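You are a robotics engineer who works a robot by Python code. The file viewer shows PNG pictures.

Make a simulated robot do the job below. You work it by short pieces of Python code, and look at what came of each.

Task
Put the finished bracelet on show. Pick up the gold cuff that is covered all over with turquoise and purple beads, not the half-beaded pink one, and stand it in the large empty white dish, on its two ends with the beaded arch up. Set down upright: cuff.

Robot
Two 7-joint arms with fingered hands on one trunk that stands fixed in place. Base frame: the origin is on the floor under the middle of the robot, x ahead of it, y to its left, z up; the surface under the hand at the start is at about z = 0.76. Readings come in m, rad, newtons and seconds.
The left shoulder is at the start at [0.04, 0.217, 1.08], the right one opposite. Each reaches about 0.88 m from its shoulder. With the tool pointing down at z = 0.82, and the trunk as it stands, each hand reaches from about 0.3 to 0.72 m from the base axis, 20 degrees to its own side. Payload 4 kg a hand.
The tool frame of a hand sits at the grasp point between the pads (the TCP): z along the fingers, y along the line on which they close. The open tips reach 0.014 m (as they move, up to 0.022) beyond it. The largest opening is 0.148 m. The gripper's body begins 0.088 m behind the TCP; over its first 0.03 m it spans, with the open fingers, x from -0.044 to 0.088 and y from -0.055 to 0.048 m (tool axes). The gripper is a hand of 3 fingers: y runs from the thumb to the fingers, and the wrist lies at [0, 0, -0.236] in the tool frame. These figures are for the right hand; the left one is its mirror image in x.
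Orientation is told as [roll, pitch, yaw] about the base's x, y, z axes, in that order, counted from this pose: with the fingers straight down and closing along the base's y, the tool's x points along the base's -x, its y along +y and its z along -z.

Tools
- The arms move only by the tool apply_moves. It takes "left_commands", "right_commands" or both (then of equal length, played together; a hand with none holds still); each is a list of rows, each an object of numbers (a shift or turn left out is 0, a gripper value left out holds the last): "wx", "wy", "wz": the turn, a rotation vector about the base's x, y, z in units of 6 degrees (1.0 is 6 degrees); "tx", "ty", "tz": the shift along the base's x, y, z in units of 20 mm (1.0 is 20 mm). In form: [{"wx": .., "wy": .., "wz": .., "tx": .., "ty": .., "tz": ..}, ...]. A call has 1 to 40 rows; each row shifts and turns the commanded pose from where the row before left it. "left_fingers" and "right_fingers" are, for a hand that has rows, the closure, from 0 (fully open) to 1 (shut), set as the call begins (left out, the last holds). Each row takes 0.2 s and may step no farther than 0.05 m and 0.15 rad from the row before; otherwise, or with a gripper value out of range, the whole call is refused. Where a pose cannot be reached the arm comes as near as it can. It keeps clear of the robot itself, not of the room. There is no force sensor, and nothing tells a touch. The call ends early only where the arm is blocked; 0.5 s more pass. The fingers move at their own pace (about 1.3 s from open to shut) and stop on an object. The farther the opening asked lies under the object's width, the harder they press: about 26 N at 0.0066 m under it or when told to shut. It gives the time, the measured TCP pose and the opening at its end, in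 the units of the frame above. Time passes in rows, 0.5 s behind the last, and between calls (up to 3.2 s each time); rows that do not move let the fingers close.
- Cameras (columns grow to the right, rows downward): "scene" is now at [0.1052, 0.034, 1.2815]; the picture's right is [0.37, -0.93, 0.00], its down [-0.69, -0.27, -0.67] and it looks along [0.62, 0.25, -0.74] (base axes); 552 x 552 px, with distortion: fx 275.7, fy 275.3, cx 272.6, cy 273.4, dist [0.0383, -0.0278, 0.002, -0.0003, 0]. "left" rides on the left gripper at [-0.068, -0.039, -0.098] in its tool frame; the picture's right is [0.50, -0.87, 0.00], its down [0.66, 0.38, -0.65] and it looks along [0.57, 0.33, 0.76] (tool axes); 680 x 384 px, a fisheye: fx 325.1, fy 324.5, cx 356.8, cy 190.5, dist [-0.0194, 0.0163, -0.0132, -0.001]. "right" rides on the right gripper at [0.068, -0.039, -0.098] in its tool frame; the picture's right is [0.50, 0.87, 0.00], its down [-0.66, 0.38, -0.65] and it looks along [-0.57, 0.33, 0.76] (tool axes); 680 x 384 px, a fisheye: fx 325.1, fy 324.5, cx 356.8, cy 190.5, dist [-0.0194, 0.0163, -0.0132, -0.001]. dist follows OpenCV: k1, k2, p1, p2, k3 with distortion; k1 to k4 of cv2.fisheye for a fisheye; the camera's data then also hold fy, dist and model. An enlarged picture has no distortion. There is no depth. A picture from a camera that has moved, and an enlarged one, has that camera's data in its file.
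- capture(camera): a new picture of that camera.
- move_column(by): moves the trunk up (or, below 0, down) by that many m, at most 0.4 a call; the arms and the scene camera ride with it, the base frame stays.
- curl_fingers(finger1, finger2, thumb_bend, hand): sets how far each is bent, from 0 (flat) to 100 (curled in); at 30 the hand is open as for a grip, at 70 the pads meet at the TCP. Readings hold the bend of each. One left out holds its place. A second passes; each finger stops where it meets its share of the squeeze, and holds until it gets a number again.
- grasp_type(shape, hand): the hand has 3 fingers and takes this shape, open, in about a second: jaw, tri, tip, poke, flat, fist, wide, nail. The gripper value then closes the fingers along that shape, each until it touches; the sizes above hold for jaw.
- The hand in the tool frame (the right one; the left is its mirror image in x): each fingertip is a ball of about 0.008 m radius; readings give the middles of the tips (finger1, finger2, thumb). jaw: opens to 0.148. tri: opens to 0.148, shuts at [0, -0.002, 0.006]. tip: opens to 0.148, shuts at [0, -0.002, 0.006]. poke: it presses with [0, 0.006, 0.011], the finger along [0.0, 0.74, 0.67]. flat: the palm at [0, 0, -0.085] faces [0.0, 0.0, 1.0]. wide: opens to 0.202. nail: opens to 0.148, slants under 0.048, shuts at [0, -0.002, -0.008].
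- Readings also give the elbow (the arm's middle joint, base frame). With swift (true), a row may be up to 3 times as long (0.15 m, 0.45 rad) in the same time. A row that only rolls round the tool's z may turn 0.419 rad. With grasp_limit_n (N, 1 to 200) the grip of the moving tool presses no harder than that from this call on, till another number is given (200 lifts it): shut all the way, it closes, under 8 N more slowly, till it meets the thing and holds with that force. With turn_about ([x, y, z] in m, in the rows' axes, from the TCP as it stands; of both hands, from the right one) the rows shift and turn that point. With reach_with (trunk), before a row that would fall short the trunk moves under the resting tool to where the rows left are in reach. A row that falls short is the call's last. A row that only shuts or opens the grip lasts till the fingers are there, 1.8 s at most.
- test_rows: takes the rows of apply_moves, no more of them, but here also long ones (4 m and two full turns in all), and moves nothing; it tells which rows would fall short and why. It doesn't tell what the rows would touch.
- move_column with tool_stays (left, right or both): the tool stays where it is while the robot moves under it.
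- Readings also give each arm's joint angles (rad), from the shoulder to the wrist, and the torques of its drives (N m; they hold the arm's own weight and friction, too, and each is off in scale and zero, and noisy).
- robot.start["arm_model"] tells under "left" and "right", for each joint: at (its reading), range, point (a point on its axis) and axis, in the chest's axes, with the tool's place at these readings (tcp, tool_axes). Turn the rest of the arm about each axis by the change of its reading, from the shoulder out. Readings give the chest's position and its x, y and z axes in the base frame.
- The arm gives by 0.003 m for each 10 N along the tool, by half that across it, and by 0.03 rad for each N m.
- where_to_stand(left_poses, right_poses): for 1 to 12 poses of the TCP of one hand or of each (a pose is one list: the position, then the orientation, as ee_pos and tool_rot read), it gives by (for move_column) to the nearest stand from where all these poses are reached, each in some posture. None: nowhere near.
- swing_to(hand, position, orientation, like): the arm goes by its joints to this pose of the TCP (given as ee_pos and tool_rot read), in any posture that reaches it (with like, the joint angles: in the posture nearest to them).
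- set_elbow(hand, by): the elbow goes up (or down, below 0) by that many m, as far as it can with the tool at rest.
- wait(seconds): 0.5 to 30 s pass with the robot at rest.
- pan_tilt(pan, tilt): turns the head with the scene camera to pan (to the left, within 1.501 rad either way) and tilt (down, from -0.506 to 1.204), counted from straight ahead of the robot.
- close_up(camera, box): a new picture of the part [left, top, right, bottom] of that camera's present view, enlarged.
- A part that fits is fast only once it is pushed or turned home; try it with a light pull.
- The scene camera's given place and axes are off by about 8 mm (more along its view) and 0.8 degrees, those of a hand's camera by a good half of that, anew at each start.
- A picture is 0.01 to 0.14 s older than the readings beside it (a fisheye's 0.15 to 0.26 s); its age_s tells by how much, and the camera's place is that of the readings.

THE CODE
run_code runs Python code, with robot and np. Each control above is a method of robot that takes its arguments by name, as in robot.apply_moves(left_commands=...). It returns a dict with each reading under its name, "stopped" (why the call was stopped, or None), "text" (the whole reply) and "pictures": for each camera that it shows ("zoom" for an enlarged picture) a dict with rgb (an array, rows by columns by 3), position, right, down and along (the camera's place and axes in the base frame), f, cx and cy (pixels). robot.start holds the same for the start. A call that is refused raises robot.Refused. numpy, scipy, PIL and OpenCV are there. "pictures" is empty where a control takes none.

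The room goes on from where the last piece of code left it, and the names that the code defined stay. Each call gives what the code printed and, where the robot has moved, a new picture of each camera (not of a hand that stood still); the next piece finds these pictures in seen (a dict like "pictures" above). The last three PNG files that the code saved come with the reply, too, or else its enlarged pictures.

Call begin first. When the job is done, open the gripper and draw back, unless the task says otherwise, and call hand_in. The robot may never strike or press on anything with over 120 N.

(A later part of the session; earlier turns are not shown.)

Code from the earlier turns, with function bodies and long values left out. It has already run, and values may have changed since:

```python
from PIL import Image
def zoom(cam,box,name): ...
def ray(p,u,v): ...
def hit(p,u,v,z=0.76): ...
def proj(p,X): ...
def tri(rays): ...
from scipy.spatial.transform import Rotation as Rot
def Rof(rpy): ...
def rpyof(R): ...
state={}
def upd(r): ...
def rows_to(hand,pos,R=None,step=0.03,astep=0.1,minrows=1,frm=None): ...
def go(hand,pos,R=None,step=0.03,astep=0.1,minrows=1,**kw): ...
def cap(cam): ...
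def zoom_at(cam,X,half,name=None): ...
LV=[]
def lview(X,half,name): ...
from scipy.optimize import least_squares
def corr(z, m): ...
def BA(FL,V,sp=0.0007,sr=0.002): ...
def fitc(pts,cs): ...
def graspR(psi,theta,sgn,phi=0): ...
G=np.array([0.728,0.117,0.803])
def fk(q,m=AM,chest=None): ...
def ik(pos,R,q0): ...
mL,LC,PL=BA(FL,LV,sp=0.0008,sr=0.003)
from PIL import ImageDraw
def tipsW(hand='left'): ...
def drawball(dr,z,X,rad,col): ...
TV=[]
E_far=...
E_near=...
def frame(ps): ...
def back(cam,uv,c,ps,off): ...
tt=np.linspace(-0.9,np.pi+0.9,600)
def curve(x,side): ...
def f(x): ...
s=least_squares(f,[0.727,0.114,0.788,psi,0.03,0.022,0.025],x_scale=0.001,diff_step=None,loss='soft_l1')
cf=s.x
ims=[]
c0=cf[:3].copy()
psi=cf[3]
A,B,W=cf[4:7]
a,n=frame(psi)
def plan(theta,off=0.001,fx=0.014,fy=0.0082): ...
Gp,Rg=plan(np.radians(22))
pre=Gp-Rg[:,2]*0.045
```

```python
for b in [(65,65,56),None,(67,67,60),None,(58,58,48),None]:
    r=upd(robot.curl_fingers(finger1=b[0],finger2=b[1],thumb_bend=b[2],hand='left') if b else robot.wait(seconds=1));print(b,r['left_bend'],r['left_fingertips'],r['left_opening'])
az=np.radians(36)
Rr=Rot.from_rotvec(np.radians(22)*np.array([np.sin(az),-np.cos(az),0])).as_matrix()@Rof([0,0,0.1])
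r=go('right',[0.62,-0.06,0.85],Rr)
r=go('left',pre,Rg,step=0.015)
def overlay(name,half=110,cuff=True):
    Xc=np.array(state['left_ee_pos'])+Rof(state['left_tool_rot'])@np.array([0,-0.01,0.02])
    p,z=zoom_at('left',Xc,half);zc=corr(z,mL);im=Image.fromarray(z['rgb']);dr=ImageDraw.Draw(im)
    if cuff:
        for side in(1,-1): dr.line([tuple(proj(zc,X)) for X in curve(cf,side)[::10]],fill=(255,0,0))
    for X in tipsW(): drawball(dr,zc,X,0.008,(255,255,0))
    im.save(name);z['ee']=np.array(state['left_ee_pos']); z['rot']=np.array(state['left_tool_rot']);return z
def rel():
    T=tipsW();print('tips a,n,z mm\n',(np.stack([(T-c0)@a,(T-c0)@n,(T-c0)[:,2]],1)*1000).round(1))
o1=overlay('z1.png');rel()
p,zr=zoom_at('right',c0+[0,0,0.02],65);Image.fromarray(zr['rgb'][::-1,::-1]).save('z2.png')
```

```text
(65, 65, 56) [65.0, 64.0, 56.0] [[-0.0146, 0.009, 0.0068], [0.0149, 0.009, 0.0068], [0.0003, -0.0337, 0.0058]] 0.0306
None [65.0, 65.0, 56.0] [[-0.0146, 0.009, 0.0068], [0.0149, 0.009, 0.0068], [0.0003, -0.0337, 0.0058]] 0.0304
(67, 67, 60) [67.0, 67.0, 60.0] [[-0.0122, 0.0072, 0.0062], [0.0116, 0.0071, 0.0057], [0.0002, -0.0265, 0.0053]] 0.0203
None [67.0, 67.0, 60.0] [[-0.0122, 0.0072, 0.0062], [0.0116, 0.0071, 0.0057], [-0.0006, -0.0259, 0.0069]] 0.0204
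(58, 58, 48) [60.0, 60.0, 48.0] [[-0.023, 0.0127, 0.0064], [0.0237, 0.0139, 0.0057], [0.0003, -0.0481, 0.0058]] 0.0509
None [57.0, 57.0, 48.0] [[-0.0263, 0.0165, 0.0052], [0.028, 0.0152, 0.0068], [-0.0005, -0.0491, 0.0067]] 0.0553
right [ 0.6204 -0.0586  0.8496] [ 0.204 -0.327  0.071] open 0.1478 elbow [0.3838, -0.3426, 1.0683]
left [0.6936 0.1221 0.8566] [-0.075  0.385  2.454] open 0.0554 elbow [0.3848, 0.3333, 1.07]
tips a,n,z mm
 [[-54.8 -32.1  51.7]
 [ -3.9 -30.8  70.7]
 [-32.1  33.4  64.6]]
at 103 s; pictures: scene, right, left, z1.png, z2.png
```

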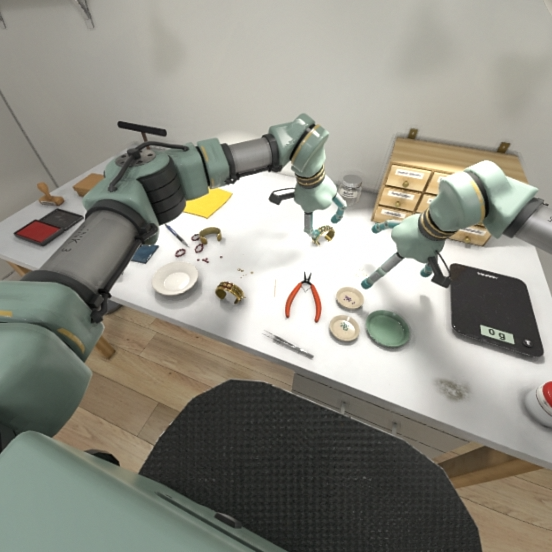

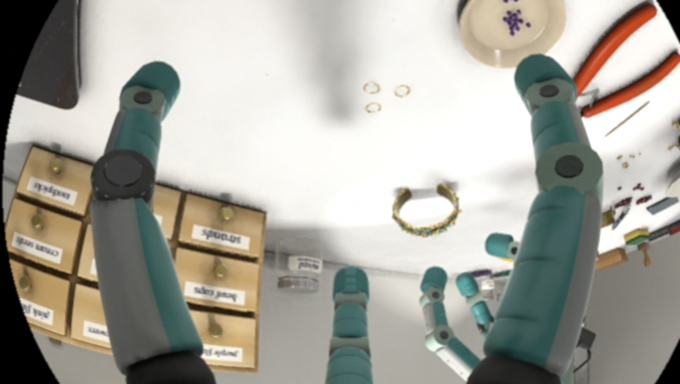

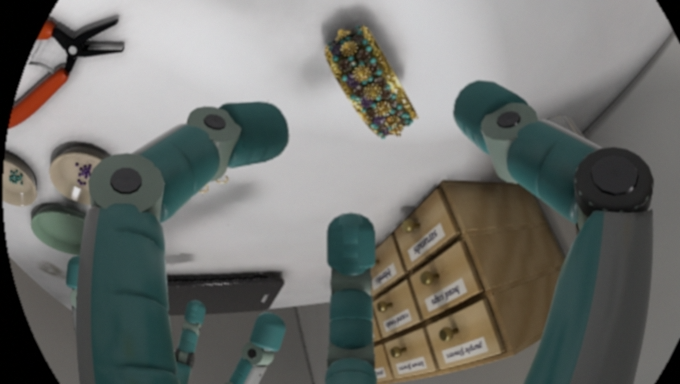

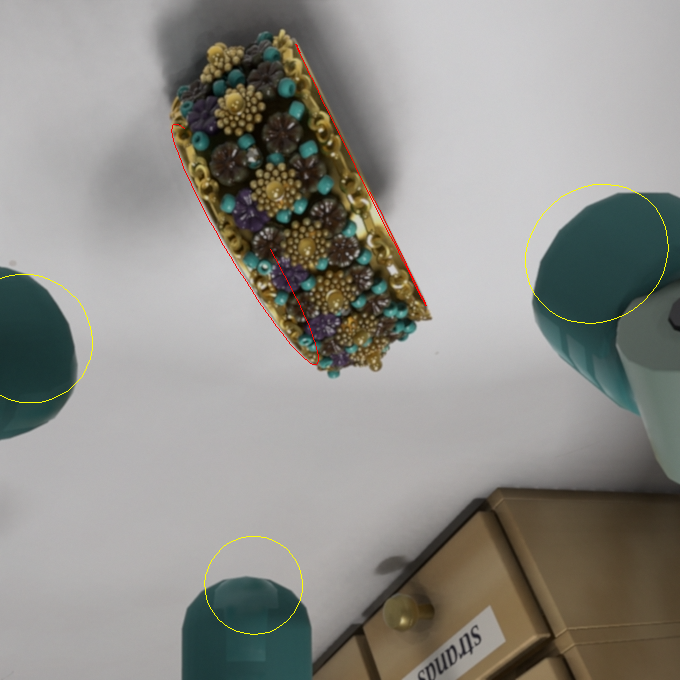

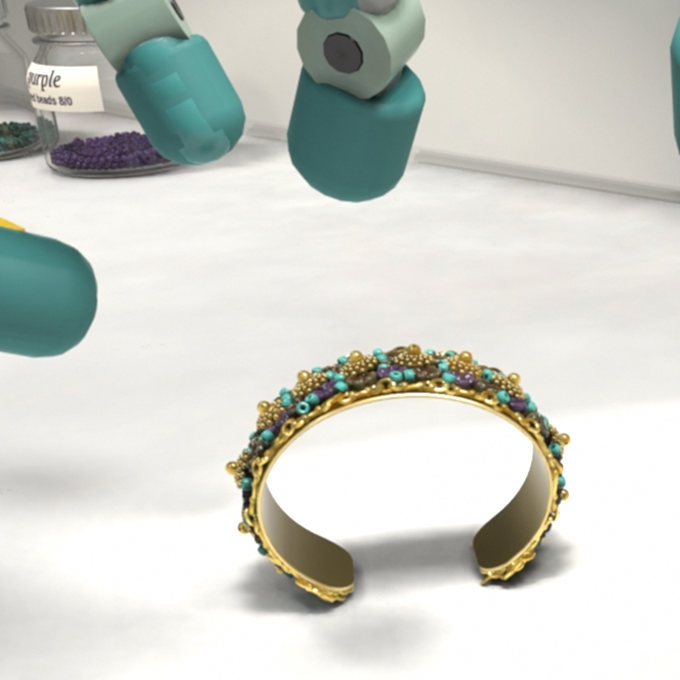

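```python
r=go('left',Gp-Rg[:,2]*0.015,Rg,step=0.008)
r=go('left',Gp,Rg,step=0.005)
o2=overlay('z1.png');rel()
def side(name):
    p,zr=zoom_at('right',c0+[0,0,0.012],65)
    Image.fromarray(zr['rgb'][::-1,::-1]).save(name);return zr
zr=side('z2.png')
zs_=zoom('scene',[280,185,365,270],'z3.png')
```

```text
left [0.704  0.116  0.8272] [-0.066  0.38   2.456] open 0.0554 elbow [0.3933, 0.3182, 1.0525]
left [0.7106 0.1129 0.8137] [-0.073  0.385  2.454] open 0.0554 elbow [0.393, 0.3101, 1.0442]
tips a,n,z mm
 [[-35.9 -28.4   8.9]
 [ 15.  -27.1  27.9]
 [-13.1  37.1  21.6]]
at 105 s; pictures: scene, left, z1.png, z2.png, z3.png
```

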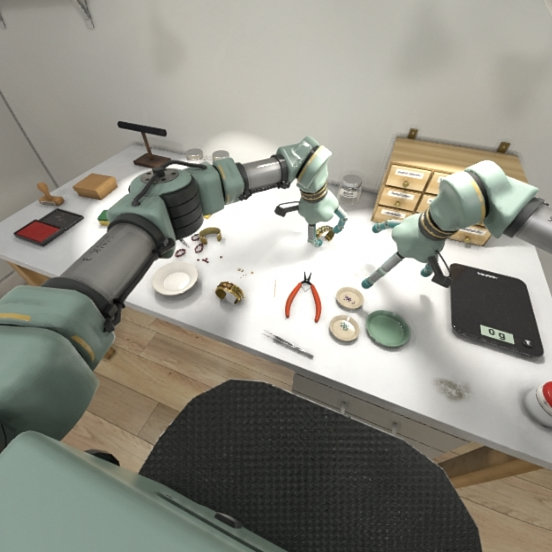

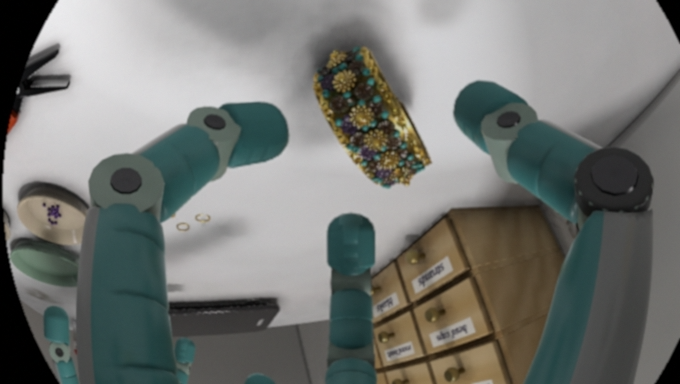

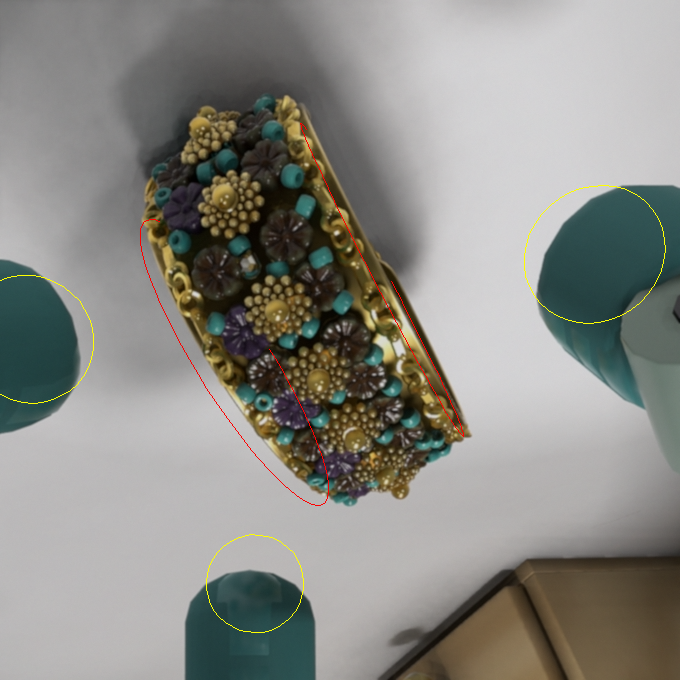

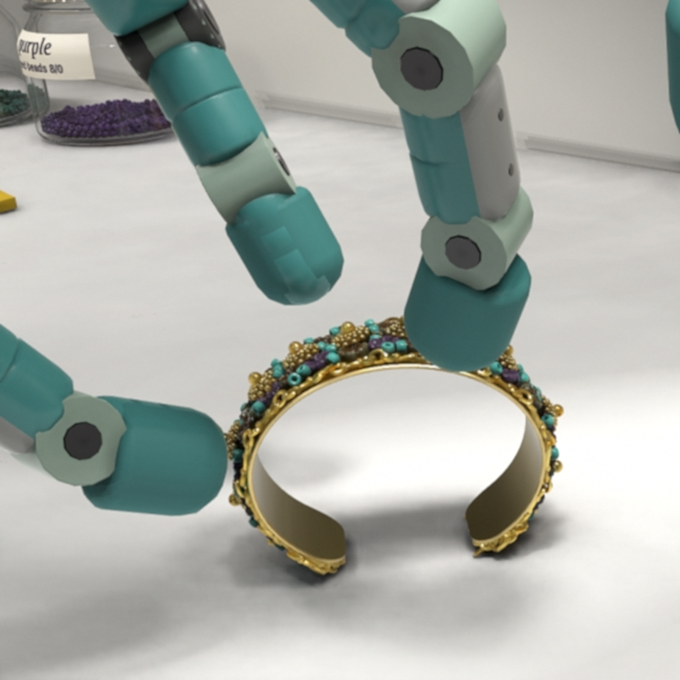

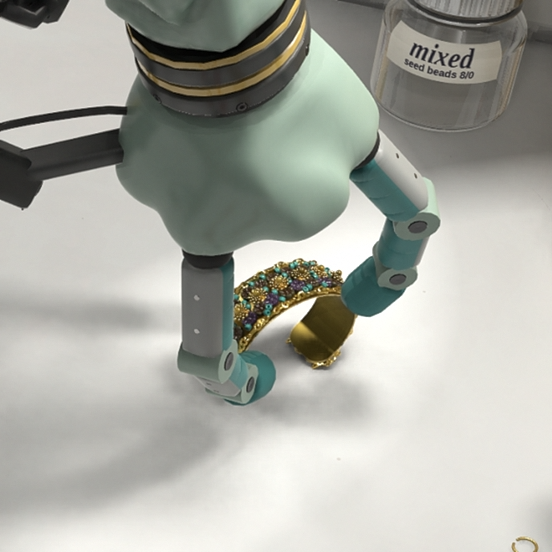

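```python
def pnp(z,pts,edges={},sr=0.02,sp=0.01,px=1.5):
    def f(m):
        c=corr(z,m);res=[m[:3]/sr,m[3:]/sp]
        for k,uv in pts.items(): res.append((proj(c,PL[k])-uv)/px)
        for sd,uvs in edges.items():
            cv=curve(cf,sd)
            for uv in uvs:
                o,d=ray(c,*uv);res.append([np.linalg.norm(np.cross(cv-o,d),axis=1).min()/0.0003])
        return np.concatenate(res)
    s=least_squares(f,np.zeros(6),x_scale=0.001);print('pnp',s.x,s.cost);return corr(z,s.x)
def camT(c):
    T=np.eye(4);T[:3,:3]=np.stack([c['right'],c['down'],c['along']],1);T[:3,3]=c['position'];return T
lp={'gold9':(200,125),'gold8':(225,196),'gold7':(276,312),'gold6':(318,383),'gold5':(354,438),'gold2':(401,492),'tq_R':(179,240),'tq_pair':(246,394),'tq_fh':(293,176),'tq_b':(306,206),'tq_c':(321,257)}
cl0=corr(o2,mL);cl=pnp(cl0,lp,sr=0.006)
Mx=camT(cl)@np.linalg.inv(camT(cl0))
T=tipsW()@Mx[:3,:3].T+Mx[:3,3]
def anz(T): T=np.atleast_2d(T);return (np.stack([(T-c0)@a,(T-c0)@n,(T-c0)[:,2]],1)*1000).round(1)
print(anz(tipsW()));print(anz(T))
fl=lambda uv:(679-uv[0],679-uv[1])
rp={k:fl(v) for k,v in {'gold9':(234,499),'gold8':(229,438),'gold7':(254,378),'gold6':(295,348),'gold5':(348,327),'gold2':(559,410),'tq_pair':(294,379),'tq_R':(237,453)}.items()}
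cr=pnp(zr,rp,{-1:[fl(x) for x in [(246,470),(262,425),(300,392),(350,372),(410,364),(520,405),(543,460),(530,510)]]},sr=0.01)
im=Image.fromarray(zr['rgb']);dr=ImageDraw.Draw(im)
for sd in(1,-1): dr.line([tuple(proj(cr,X)) for X in curve(cf,sd)[::10]],fill=(255,0,0))
for X in T: drawball(dr,cr,X,0.008,(255,255,0))
for X in tipsW(): drawball(dr,cr,X,0.008,(0,0,255))
im.rotate(180).save('z1.png')
```

```text
pnp [ 0.0011  0.0042 -0.0058 -0.001   0.0025 -0.0008] 3.105760563891133
[[-35.9 -28.4   8.9]
 [ 15.  -27.1  27.9]
 [-13.1  37.1  21.6]]
[[-35.7 -29.9  11.2]
 [ 15.2 -28.2  30.1]
 [-13.4  35.8  23.7]]
pnp [-0.06    0.044  -0.1021 -0.0064  0.001   0.0172] 891.4686901474038
at 105 s; pictures: z1.png
```

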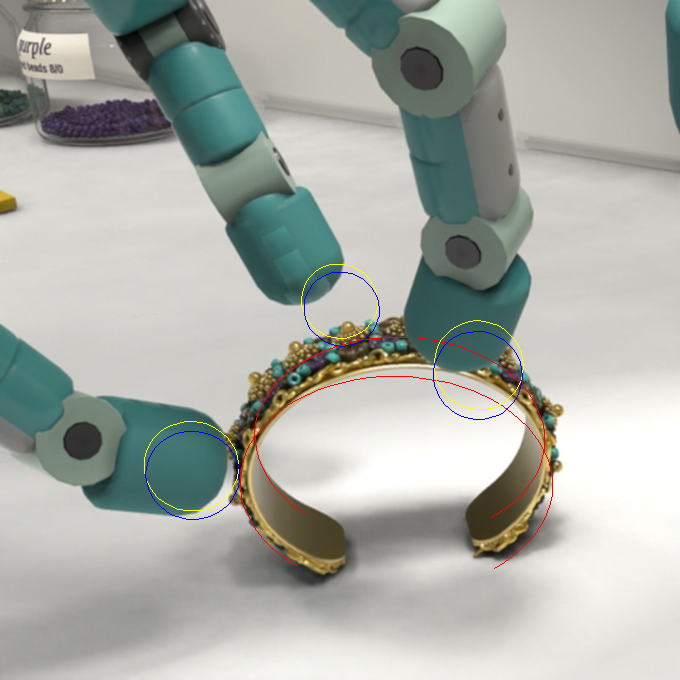

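```python
rp['gold2']=fl((507,350))
cr=pnp(zr,rp,{-1:[fl(x) for x in [(246,470),(262,425),(300,392),(350,372),(410,364),(520,405),(543,460),(530,510)]]},sr=0.01)
im=Image.fromarray(zr['rgb']);dr=ImageDraw.Draw(im)
for sd in(1,-1): dr.line([tuple(proj(cr,X)) for X in curve(cf,sd)[::10]],fill=(255,0,0))
for X in T: drawball(dr,cr,X,0.008,(255,255,0))
for X in tipsW(): drawball(dr,cr,X,0.008,(0,0,255))
im.rotate(180).save('z1.png')
```

```text
pnp [-0.0078  0.0197 -0.0027 -0.0015  0.0053 -0.001 ] 25.107088514085774
at 105 s; pictures: z1.png
```

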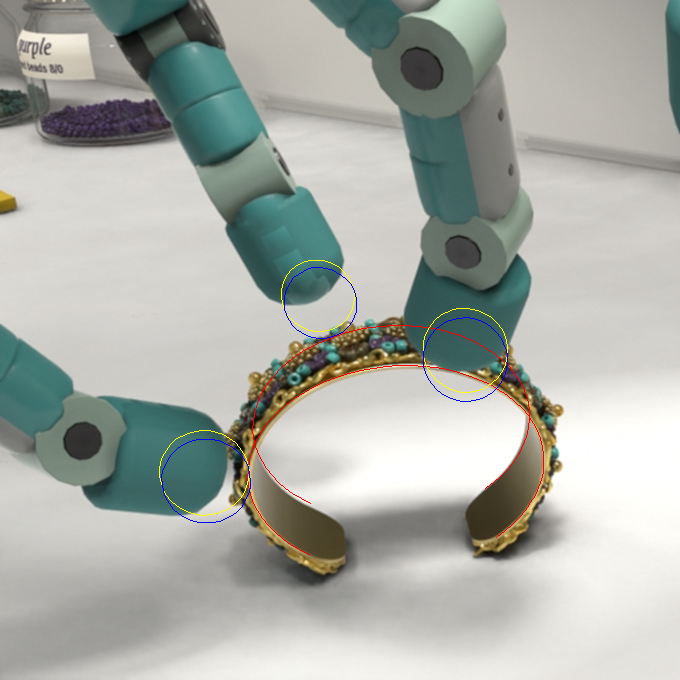

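```python
def nudge(hand,d,w=(0,0,0),nrows=2,**kw):
    d=np.array(d,float)/nrows/0.02;w=np.array(w,float)/nrows/np.radians(6)
    rows=[dict(tx=float(d[0]),ty=float(d[1]),tz=float(d[2]),wx=float(w[0]),wy=float(w[1]),wz=float(w[2])) for i in range(nrows)]
    r=upd(robot.apply_moves(**{hand+'_commands':rows},**kw))
    print(hand,np.array(r[hand+'_ee_pos']),np.array(r[hand+'_tool_rot']),'open',r[hand+'_opening'],r['stopped']);return r
def curl(b,w=0.5):
    r=upd(robot.curl_fingers(finger1=b[0],finger2=b[1],thumb_bend=b[2],hand='left'))
    if w: r=upd(robot.wait(seconds=w))
    print(b,r['left_bend'],r['left_fingertips'],r['left_opening']);return r
nudge('left',Rg[:,2]*0.0055)
curl((63,63,54))
o3=overlay('z1.png');rel();zr=side('z2.png')
zs_=zoom('scene',[295,205,355,265],'z3.png')
```

```text
left [0.7114 0.11   0.8086] [-0.073  0.385  2.454] open 0.0554 None
(63, 63, 54) [63.0, 63.0, 54.0] [[-0.0196, 0.0112, 0.0068], [0.0181, 0.0109, 0.0061], [0.0005, -0.0381, 0.0059]] 0.0369
tips a,n,z mm
 [[-26.8 -24.7   5.2]
 [  7.9 -24.5  20. ]
 [ -9.8  24.4  16.9]]
at 107 s; pictures: scene, left, z1.png, z2.png, z3.png
```

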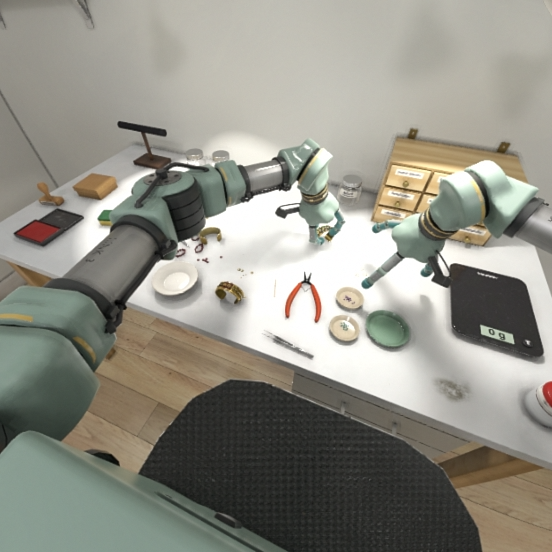

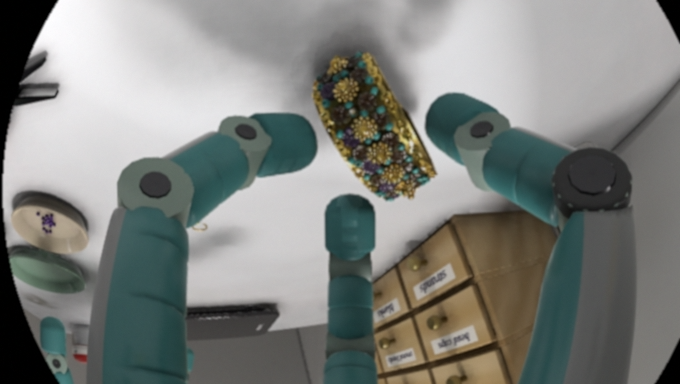

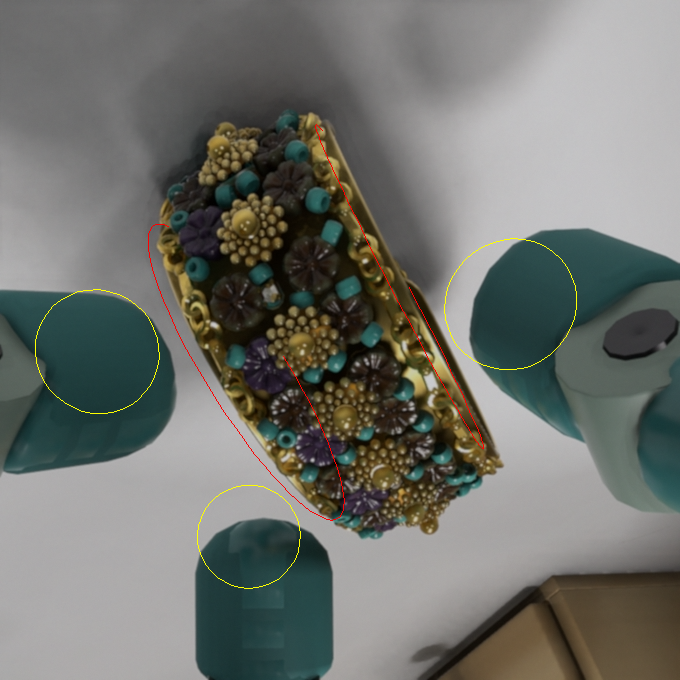

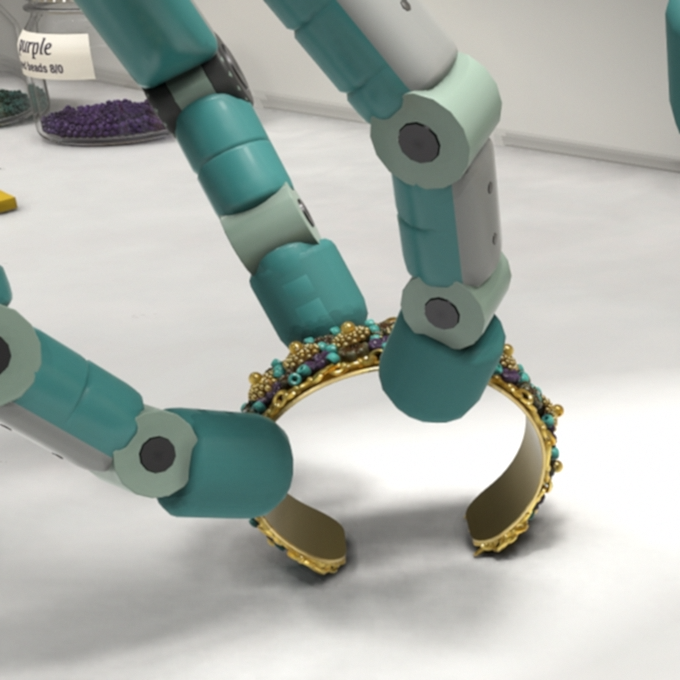

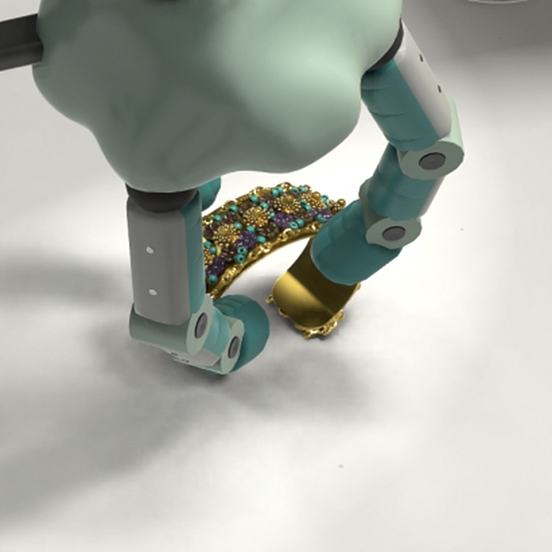

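```python
nudge('left',n*0.0018-a*0.0015)
curl((64.5,64.5,56.5))
o4=overlay('z1.png');rel();zr=side('z2.png')
```

```text
left [0.7121 0.1138 0.8077] [-0.073  0.385  2.454] open 0.0369 None
(64.5, 64.5, 56.5) [64.0, 64.0, 56.0] [[-0.0171, 0.0084, 0.0062], [0.0162, 0.0099, 0.006], [-0.0009, -0.0345, 0.006]] 0.0318
tips a,n,z mm
 [[-26.6 -18.7   5.9]
 [  4.2 -20.2  18.5]
 [-12.7  24.1  15.1]]
at 109 s; pictures: scene, left, z1.png, z2.png
```

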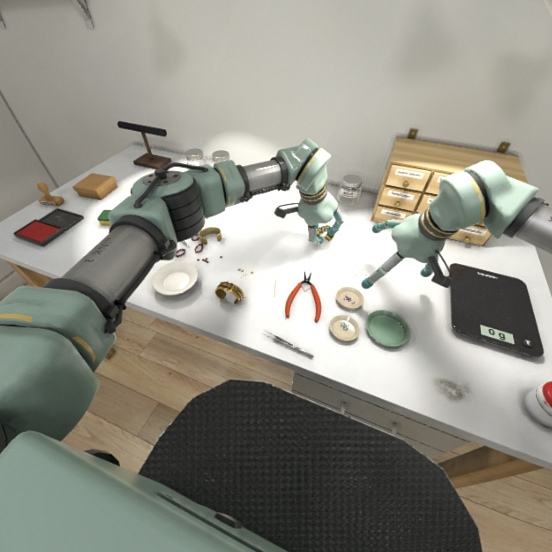

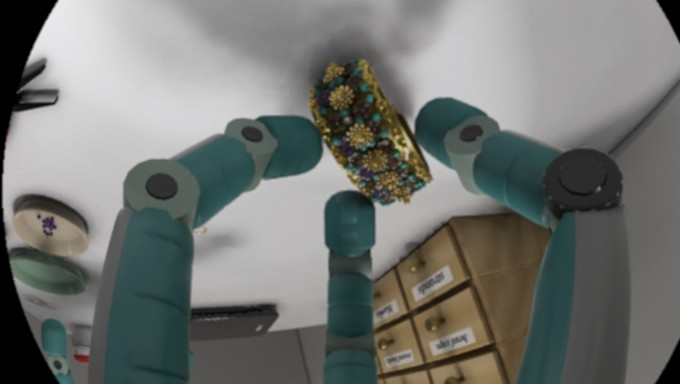

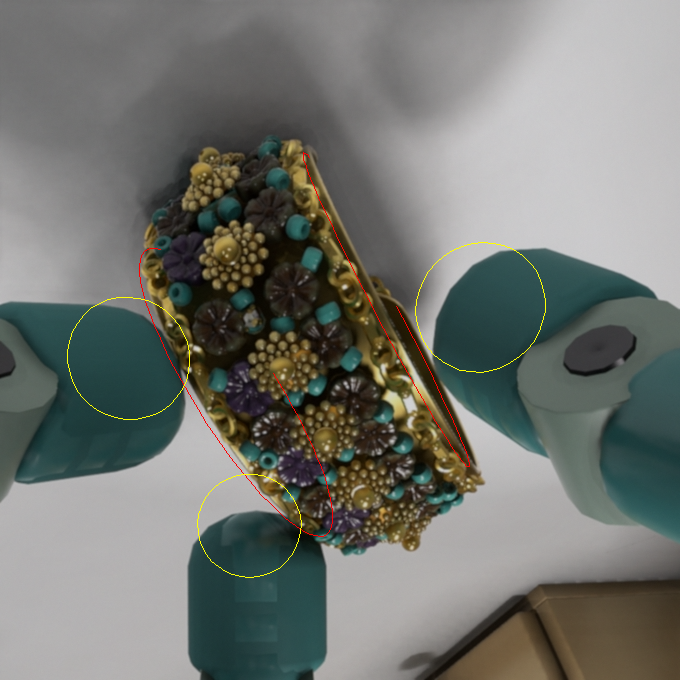

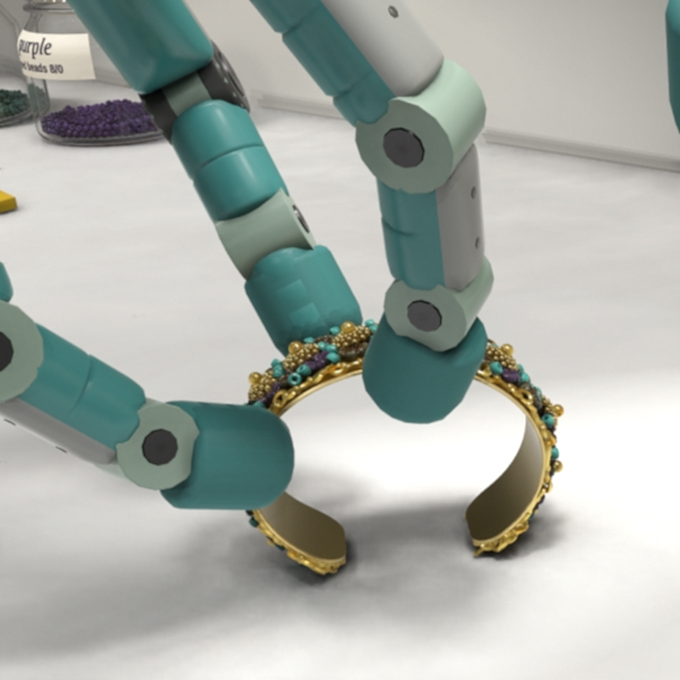

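```python
box_l=[250,25,470,245]
ref=robot.close_up(camera='left',box=box_l)['pictures']['zoom'];ref_state=dict(state)
curl((65.3,65.3,58),w=0.5)
curl((66,66,63),w=1.0)
g1=robot.close_up(camera='left',box=box_l)['pictures']['zoom']
Image.fromarray(np.hstack([ref['rgb'],g1['rgb']])).save('z1.png');zr=side('z2.png');print(state['left_joint torques'])
```

```text
(65.3, 65.3, 58) [65.0, 65.0, 57.0] [[-0.0152, 0.0095, 0.0062], [0.0156, 0.0094, 0.0058], [-0.0005, -0.032, 0.006]] 0.0287
(66, 66, 63) [68.0, 68.0, 63.0] [[-0.0127, 0.0031, 0.0063], [0.013, 0.003, 0.0064], [-0.0003, -0.0213, 0.0059]] 0.0123
[21.98, 0.23, 5.31, 0.56, -0.09, -0.19, -0.01]
at 113 s; pictures: scene, left, z1.png, z2.png
```

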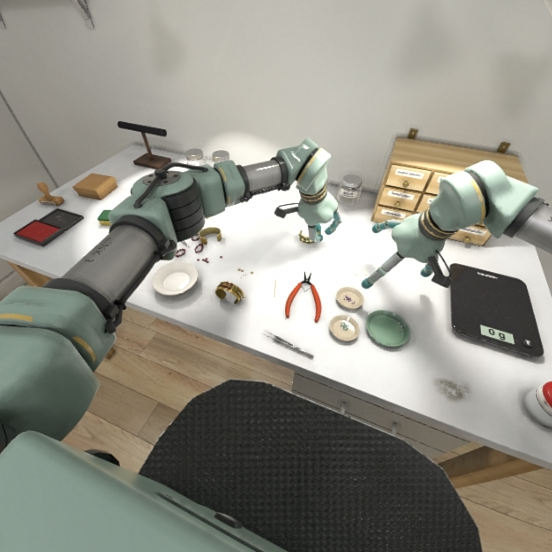

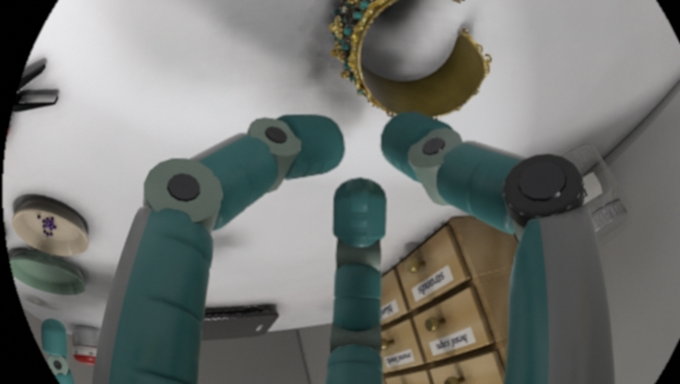

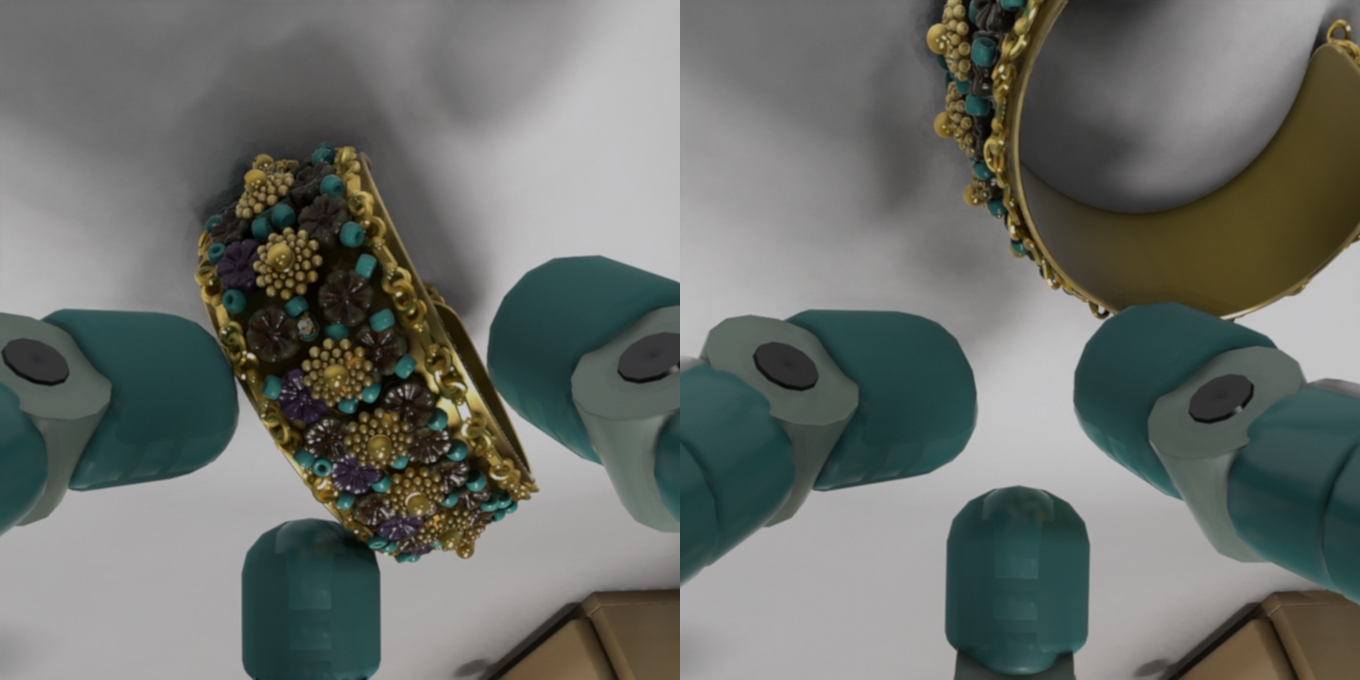

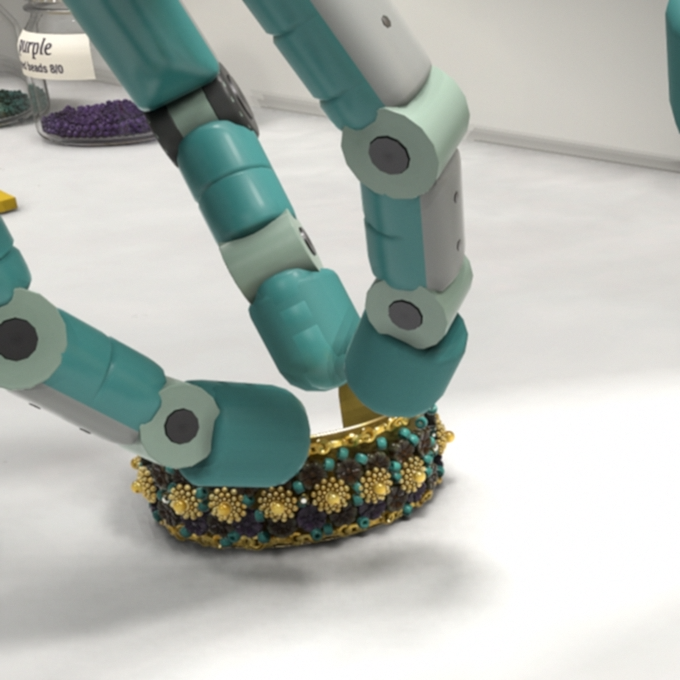

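```python
nudge('left',[0,0,0.03],nrows=4)
nudge('left',[-0.02,0.01,0.04],nrows=3)
upd(robot.grasp_type(shape='jaw',hand='left'))
upd(robot.wait(seconds=0.5))
Cl=np.array([0.705,0.12,0.78])
lview(Cl,90,'z1.png');zr=side('z2.png')
zs_=zoom('scene',[280,205,345,270],'z3.png');print(len(LV))
```

```text
left [0.7131 0.1143 0.8382] [-0.073  0.385  2.454] open 0.0123 None
left [0.691 0.124 0.879] [-0.075  0.385  2.454] open 0.0123 None
11
at 117 s; pictures: scene, left, z1.png, z2.png, z3.png
```

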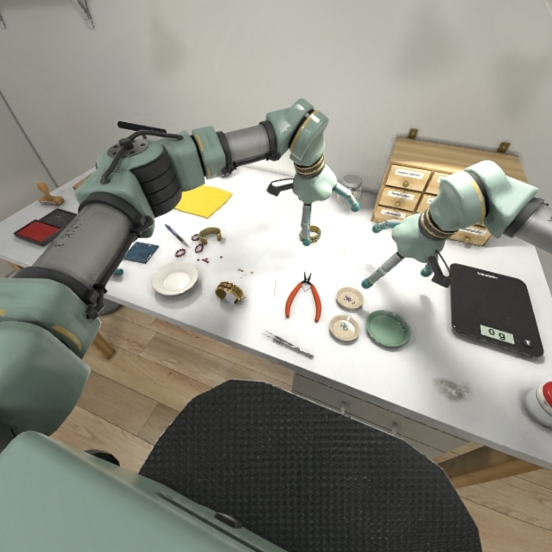

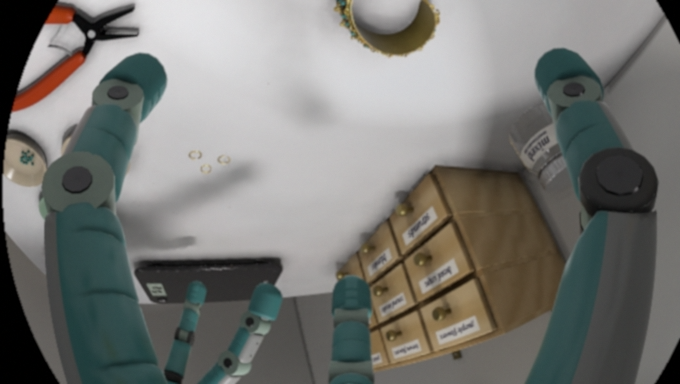

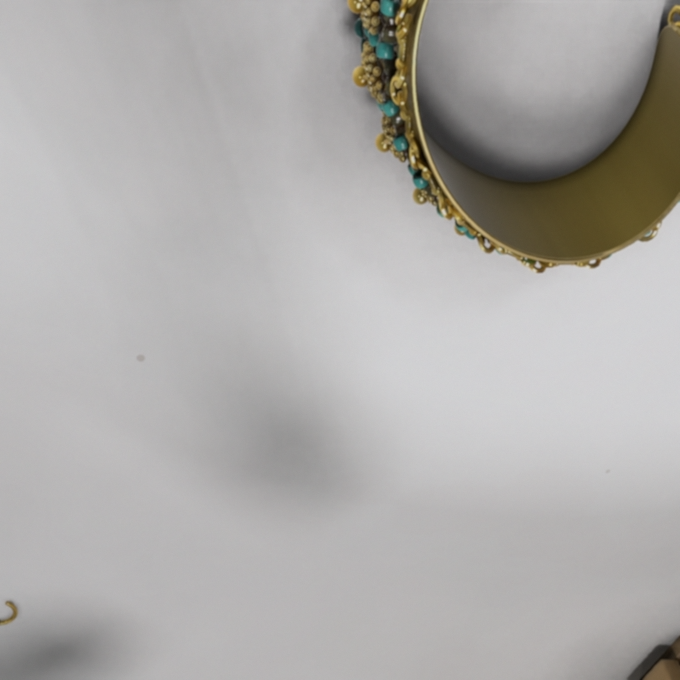

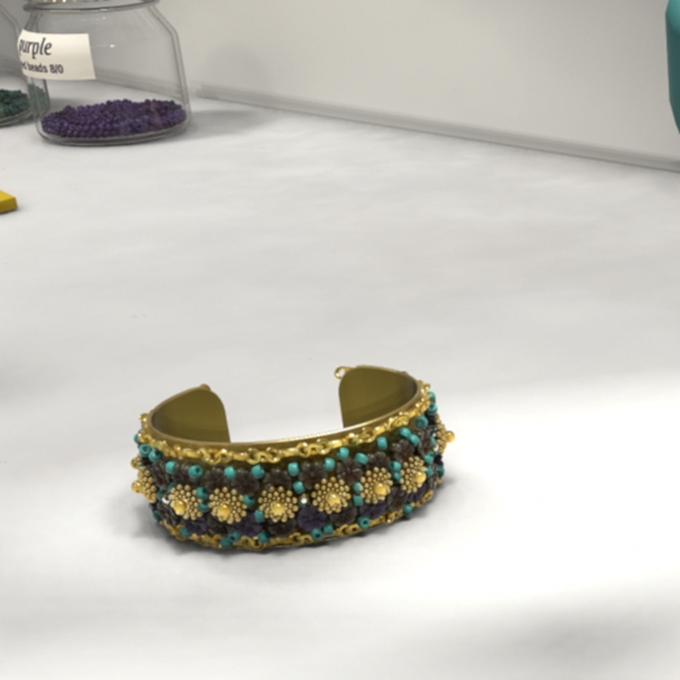

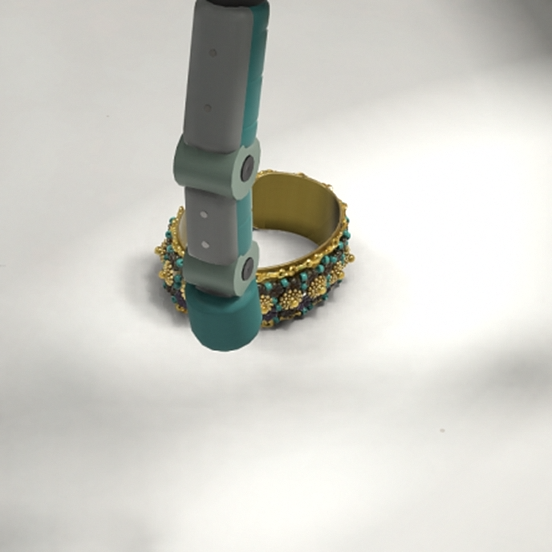

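```python
r=go('left',[0.665,0.165,0.875],Rg)
lview(Cl,90,'z1.png')
FV={}
ims=[]
for c in [0.8,0.93]:
    upd(robot.apply_moves(left_commands=[{'tx':0}]*8,left_fingers=c));upd(robot.wait(seconds=1))
    p=cap('left');FV[c]=(p,dict(state));print(c,state['left_bend'],state['left_fingertips'],state['left_opening']);ims.append(p['rgb'])
Image.fromarray(np.vstack(ims)).resize((1360,1536),Image.BICUBIC).save('z2.png')
```

```text
left [0.6629 0.1646 0.8733] [-0.074  0.384  2.453] open 0.1469 elbow [0.3626, 0.3854, 1.0806]
0.8 [62.0, 62.0, 63.0] [[-0.0203, 0.0101, 0.0059], [0.0192, 0.0106, 0.006], [0.0001, -0.0224, 0.0067]] 0.0284
0.93 [67.0, 67.0, 68.0] [[-0.0116, 0.0073, 0.0068], [0.0115, 0.0058, 0.0058], [-0.0001, -0.013, 0.0055]] 0.01
at 126 s; pictures: scene, left, z1.png, z2.png
```

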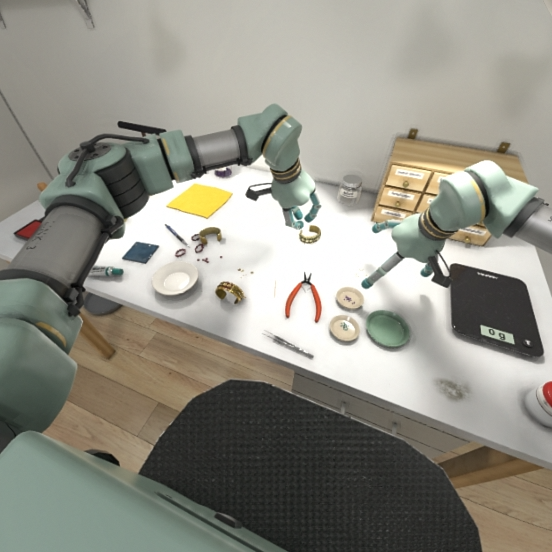

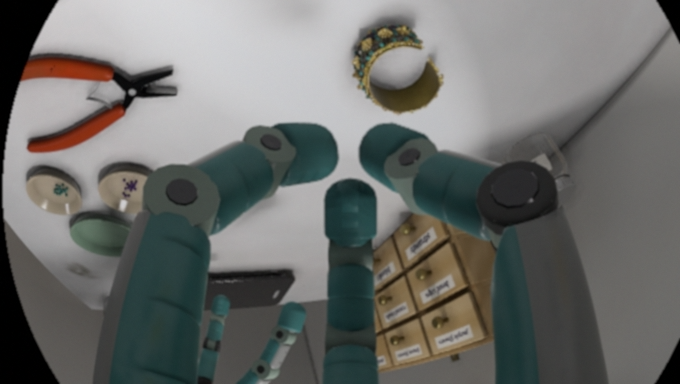

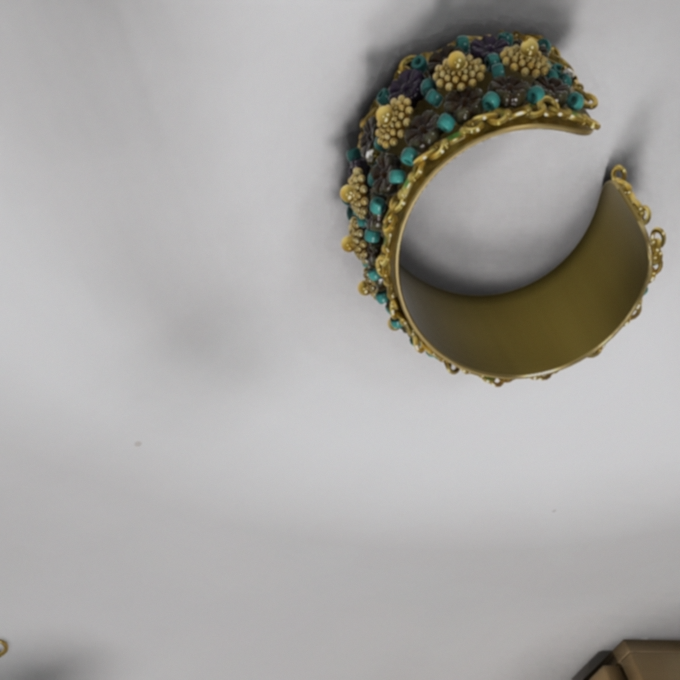

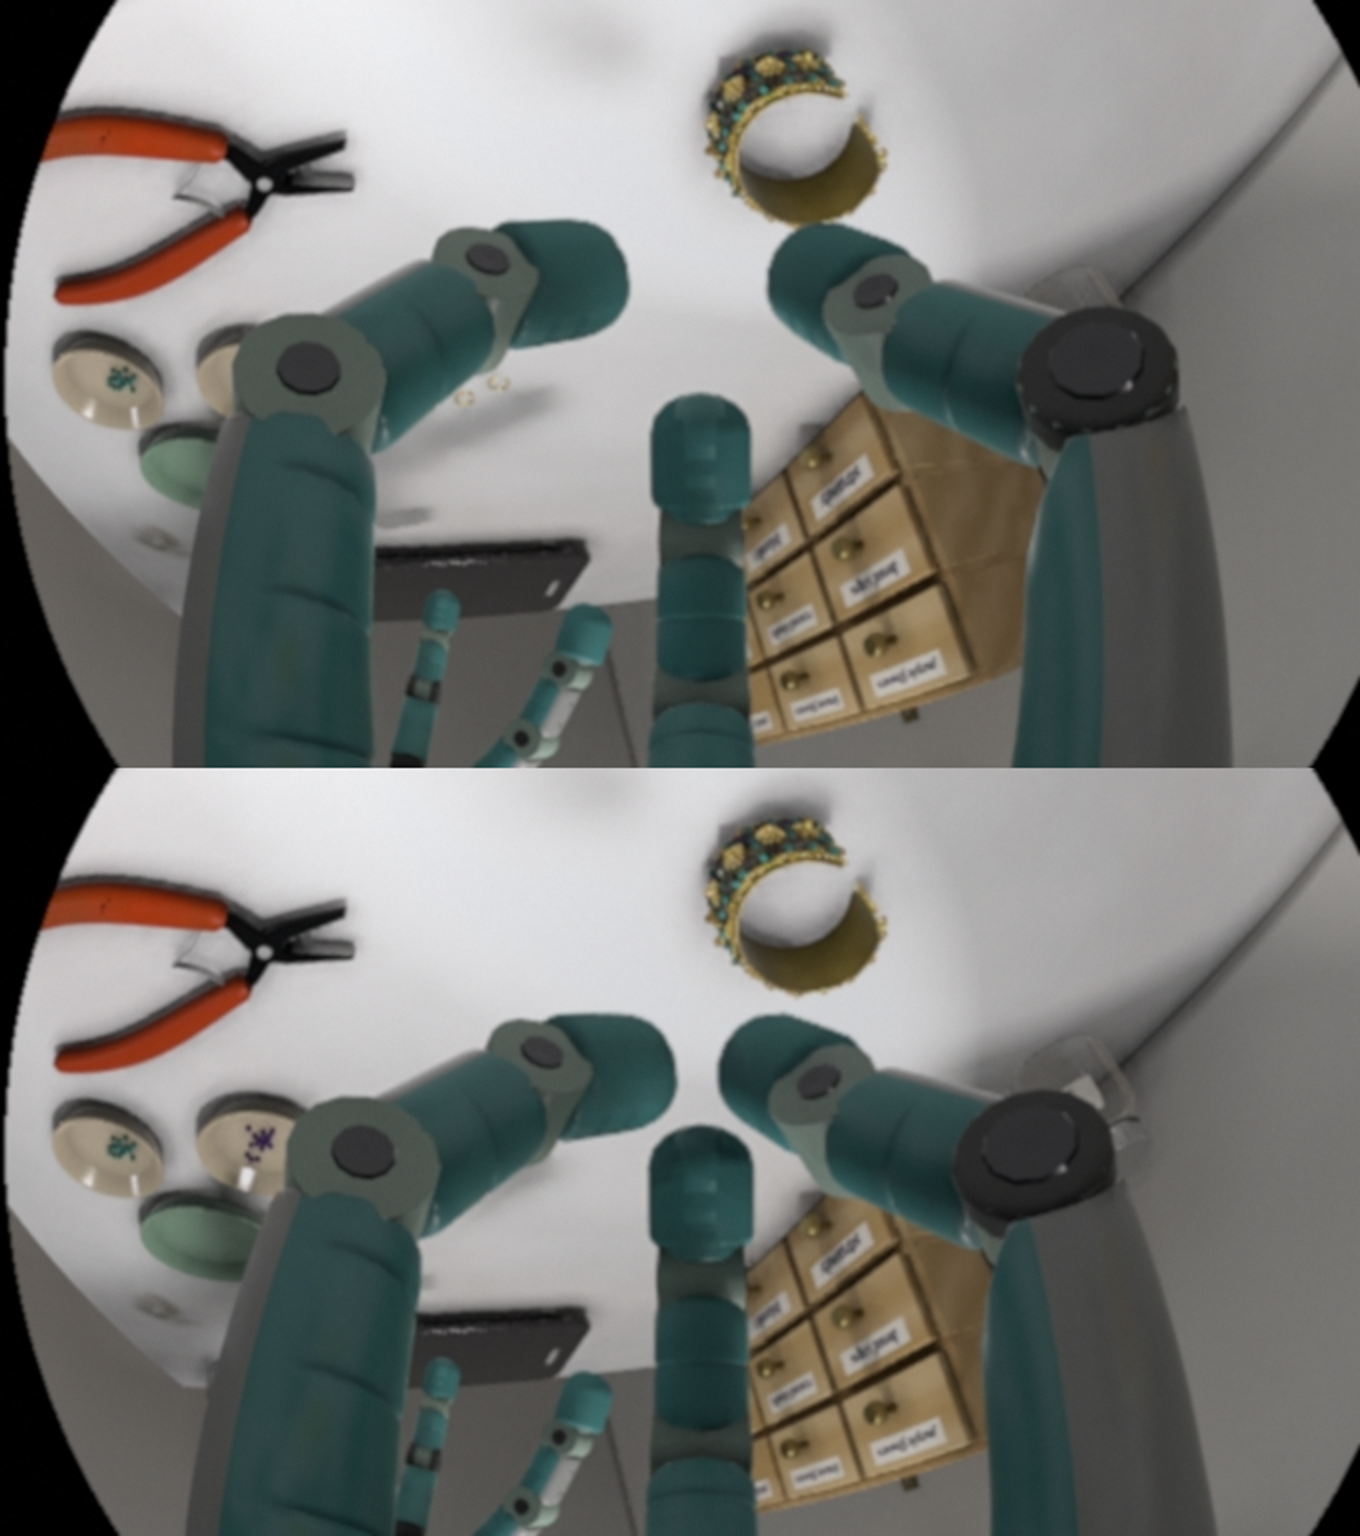

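```python
Rc0=np.stack([a,n,[0,0,1.]],1)
loc={k:Rc0.T@(PL[k]-c0) for k in PL if k[:2] in('go','tq')}
def lcurve(sd,off=0): return np.stack([(A+off)*np.cos(tt),sd*W/2+0*tt,(B+off)*np.sin(tt)],1)
def fitpose(obs,Rinit,pinit,prior=None,px=1.5):
    # obs: list of (cam, pts, edges)
    def pose(x): return Rot.from_rotvec(x[:3]).as_matrix()@Rinit,pinit+x[3:]
    def f(x):
        R,p=pose(x);res=[]
        for c,pts,edges in obs:
            for k,uv in pts.items(): res.append((proj(c,R@loc[k]+p)-uv)/px)
            for sd,uvs in edges.items():
                cv=lcurve(sd)@R.T+p
                for uv in uvs:
                    o,d=ray(c,*uv);res.append([np.linalg.norm(np.cross(cv-o,d),axis=1).min()/0.0003])
        if prior: res.append(prior(R,p))
        return np.concatenate(res)
    s=least_squares(f,np.zeros(6),x_scale=0.001,loss='soft_l1');R,p=pose(s.x);print('cost',s.cost,'p',p,'\naxes (cols a,n,z)\n',R);return R,p
def drawcuff(z,c,R,p,name=None):
    im=Image.fromarray(z['rgb']);dr=ImageDraw.Draw(im)
    for sd in(1,-1): dr.line([tuple(proj(c,X)) for X in (lcurve(sd)@R.T+p)[::10]],fill=(255,0,0))
    for k in loc:
        u,v=proj(c,R@loc[k]+p);dr.ellipse([u-2,v-2,u+2,v+2],fill=(255,0,255))
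    if name: im.save(name)
    return im
c11=corr(LV[11],mL)
pts={'gold9':(455,61),'gold8':(386,114),'gold7':(348,194),'gold6':(347,244),'gold5':(365,287),'gold4':(393,323),'tq_fh':(410,157),'tq_b':(396,177),'tq_c':(376,207),'tq_R':(383,97)}
ed={1:[(520,129),(460,152),(420,195),(400,250),(407,310),(440,352),(500,375),(560,367),(620,325),(647,275)],-1:[(420,283),(480,296),(540,280),(580,243)]}
Rly,ply=fitpose([(c11,pts,ed)],np.stack([a,[0,0,1.],-n],1),np.array([0.71,0.125,0.778]))
drawcuff(LV[11],c11,Rly,ply,'z1.png')
def toolcam(p,st):
    c=corr(p,mL);R=Rof(st['left_tool_rot']);q=dict(c);q['position']=R.T@(c['position']-np.array(st['left_ee_pos']))
    for k in('right','down','along'): q[k]=R.T@c[k]
    return q
caps={0.8:{'f_dip':(487,259),'f_pip':(308,367),'t_dip':(876,290),'t_pip':(1096,358)},0.93:{'f_dip':(541,284),'f_pip':(362,383),'t_dip':(819,313),'t_pip':(1030,375)}}
for c in caps:
    q=toolcam(*FV[c]);print(c,q['position'])
    for k,uv in caps[c].items():
        nn,dd=(np.array([-0.5,-0.866,0]),np.array([-0.866,0.5,0])) if k[0]=='f' else (np.array([-1.,0,0]),np.array([0,-1.,0]))
        o,d=ray(q,uv[0]/2-0.25,uv[1]/2-0.25);hw=0.009 if 'dip' in k else 0.0105
        X=o+d*(hw-o@nn)/(d@nn);print('  ',k,'r',round(X@dd,4),'z',round(X[2],4))
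```

```text
cost 20.421351701186218 p [0.7294 0.1531 0.778 ] 
axes (cols a,n,z)
 [[ 0.8382 -0.0105 -0.5452]
 [-0.5453 -0.0011 -0.8383]
 [ 0.0082  0.9999 -0.0067]]
0.8 [-0.06   -0.0385 -0.0928]
   f_dip r 0.0384 z -0.0157
   f_pip r 0.0506 z -0.0483
   t_dip r 0.0341 z -0.0214
   t_pip r 0.0535 z -0.0491
0.93 [-0.06   -0.0385 -0.0928]
   f_dip r 0.0297 z -0.0161
   f_pip r 0.0444 z -0.0473
   t_dip r 0.0257 z -0.0209
   t_pip r 0.0465 z -0.0476
at 126 s; pictures: z1.png
```

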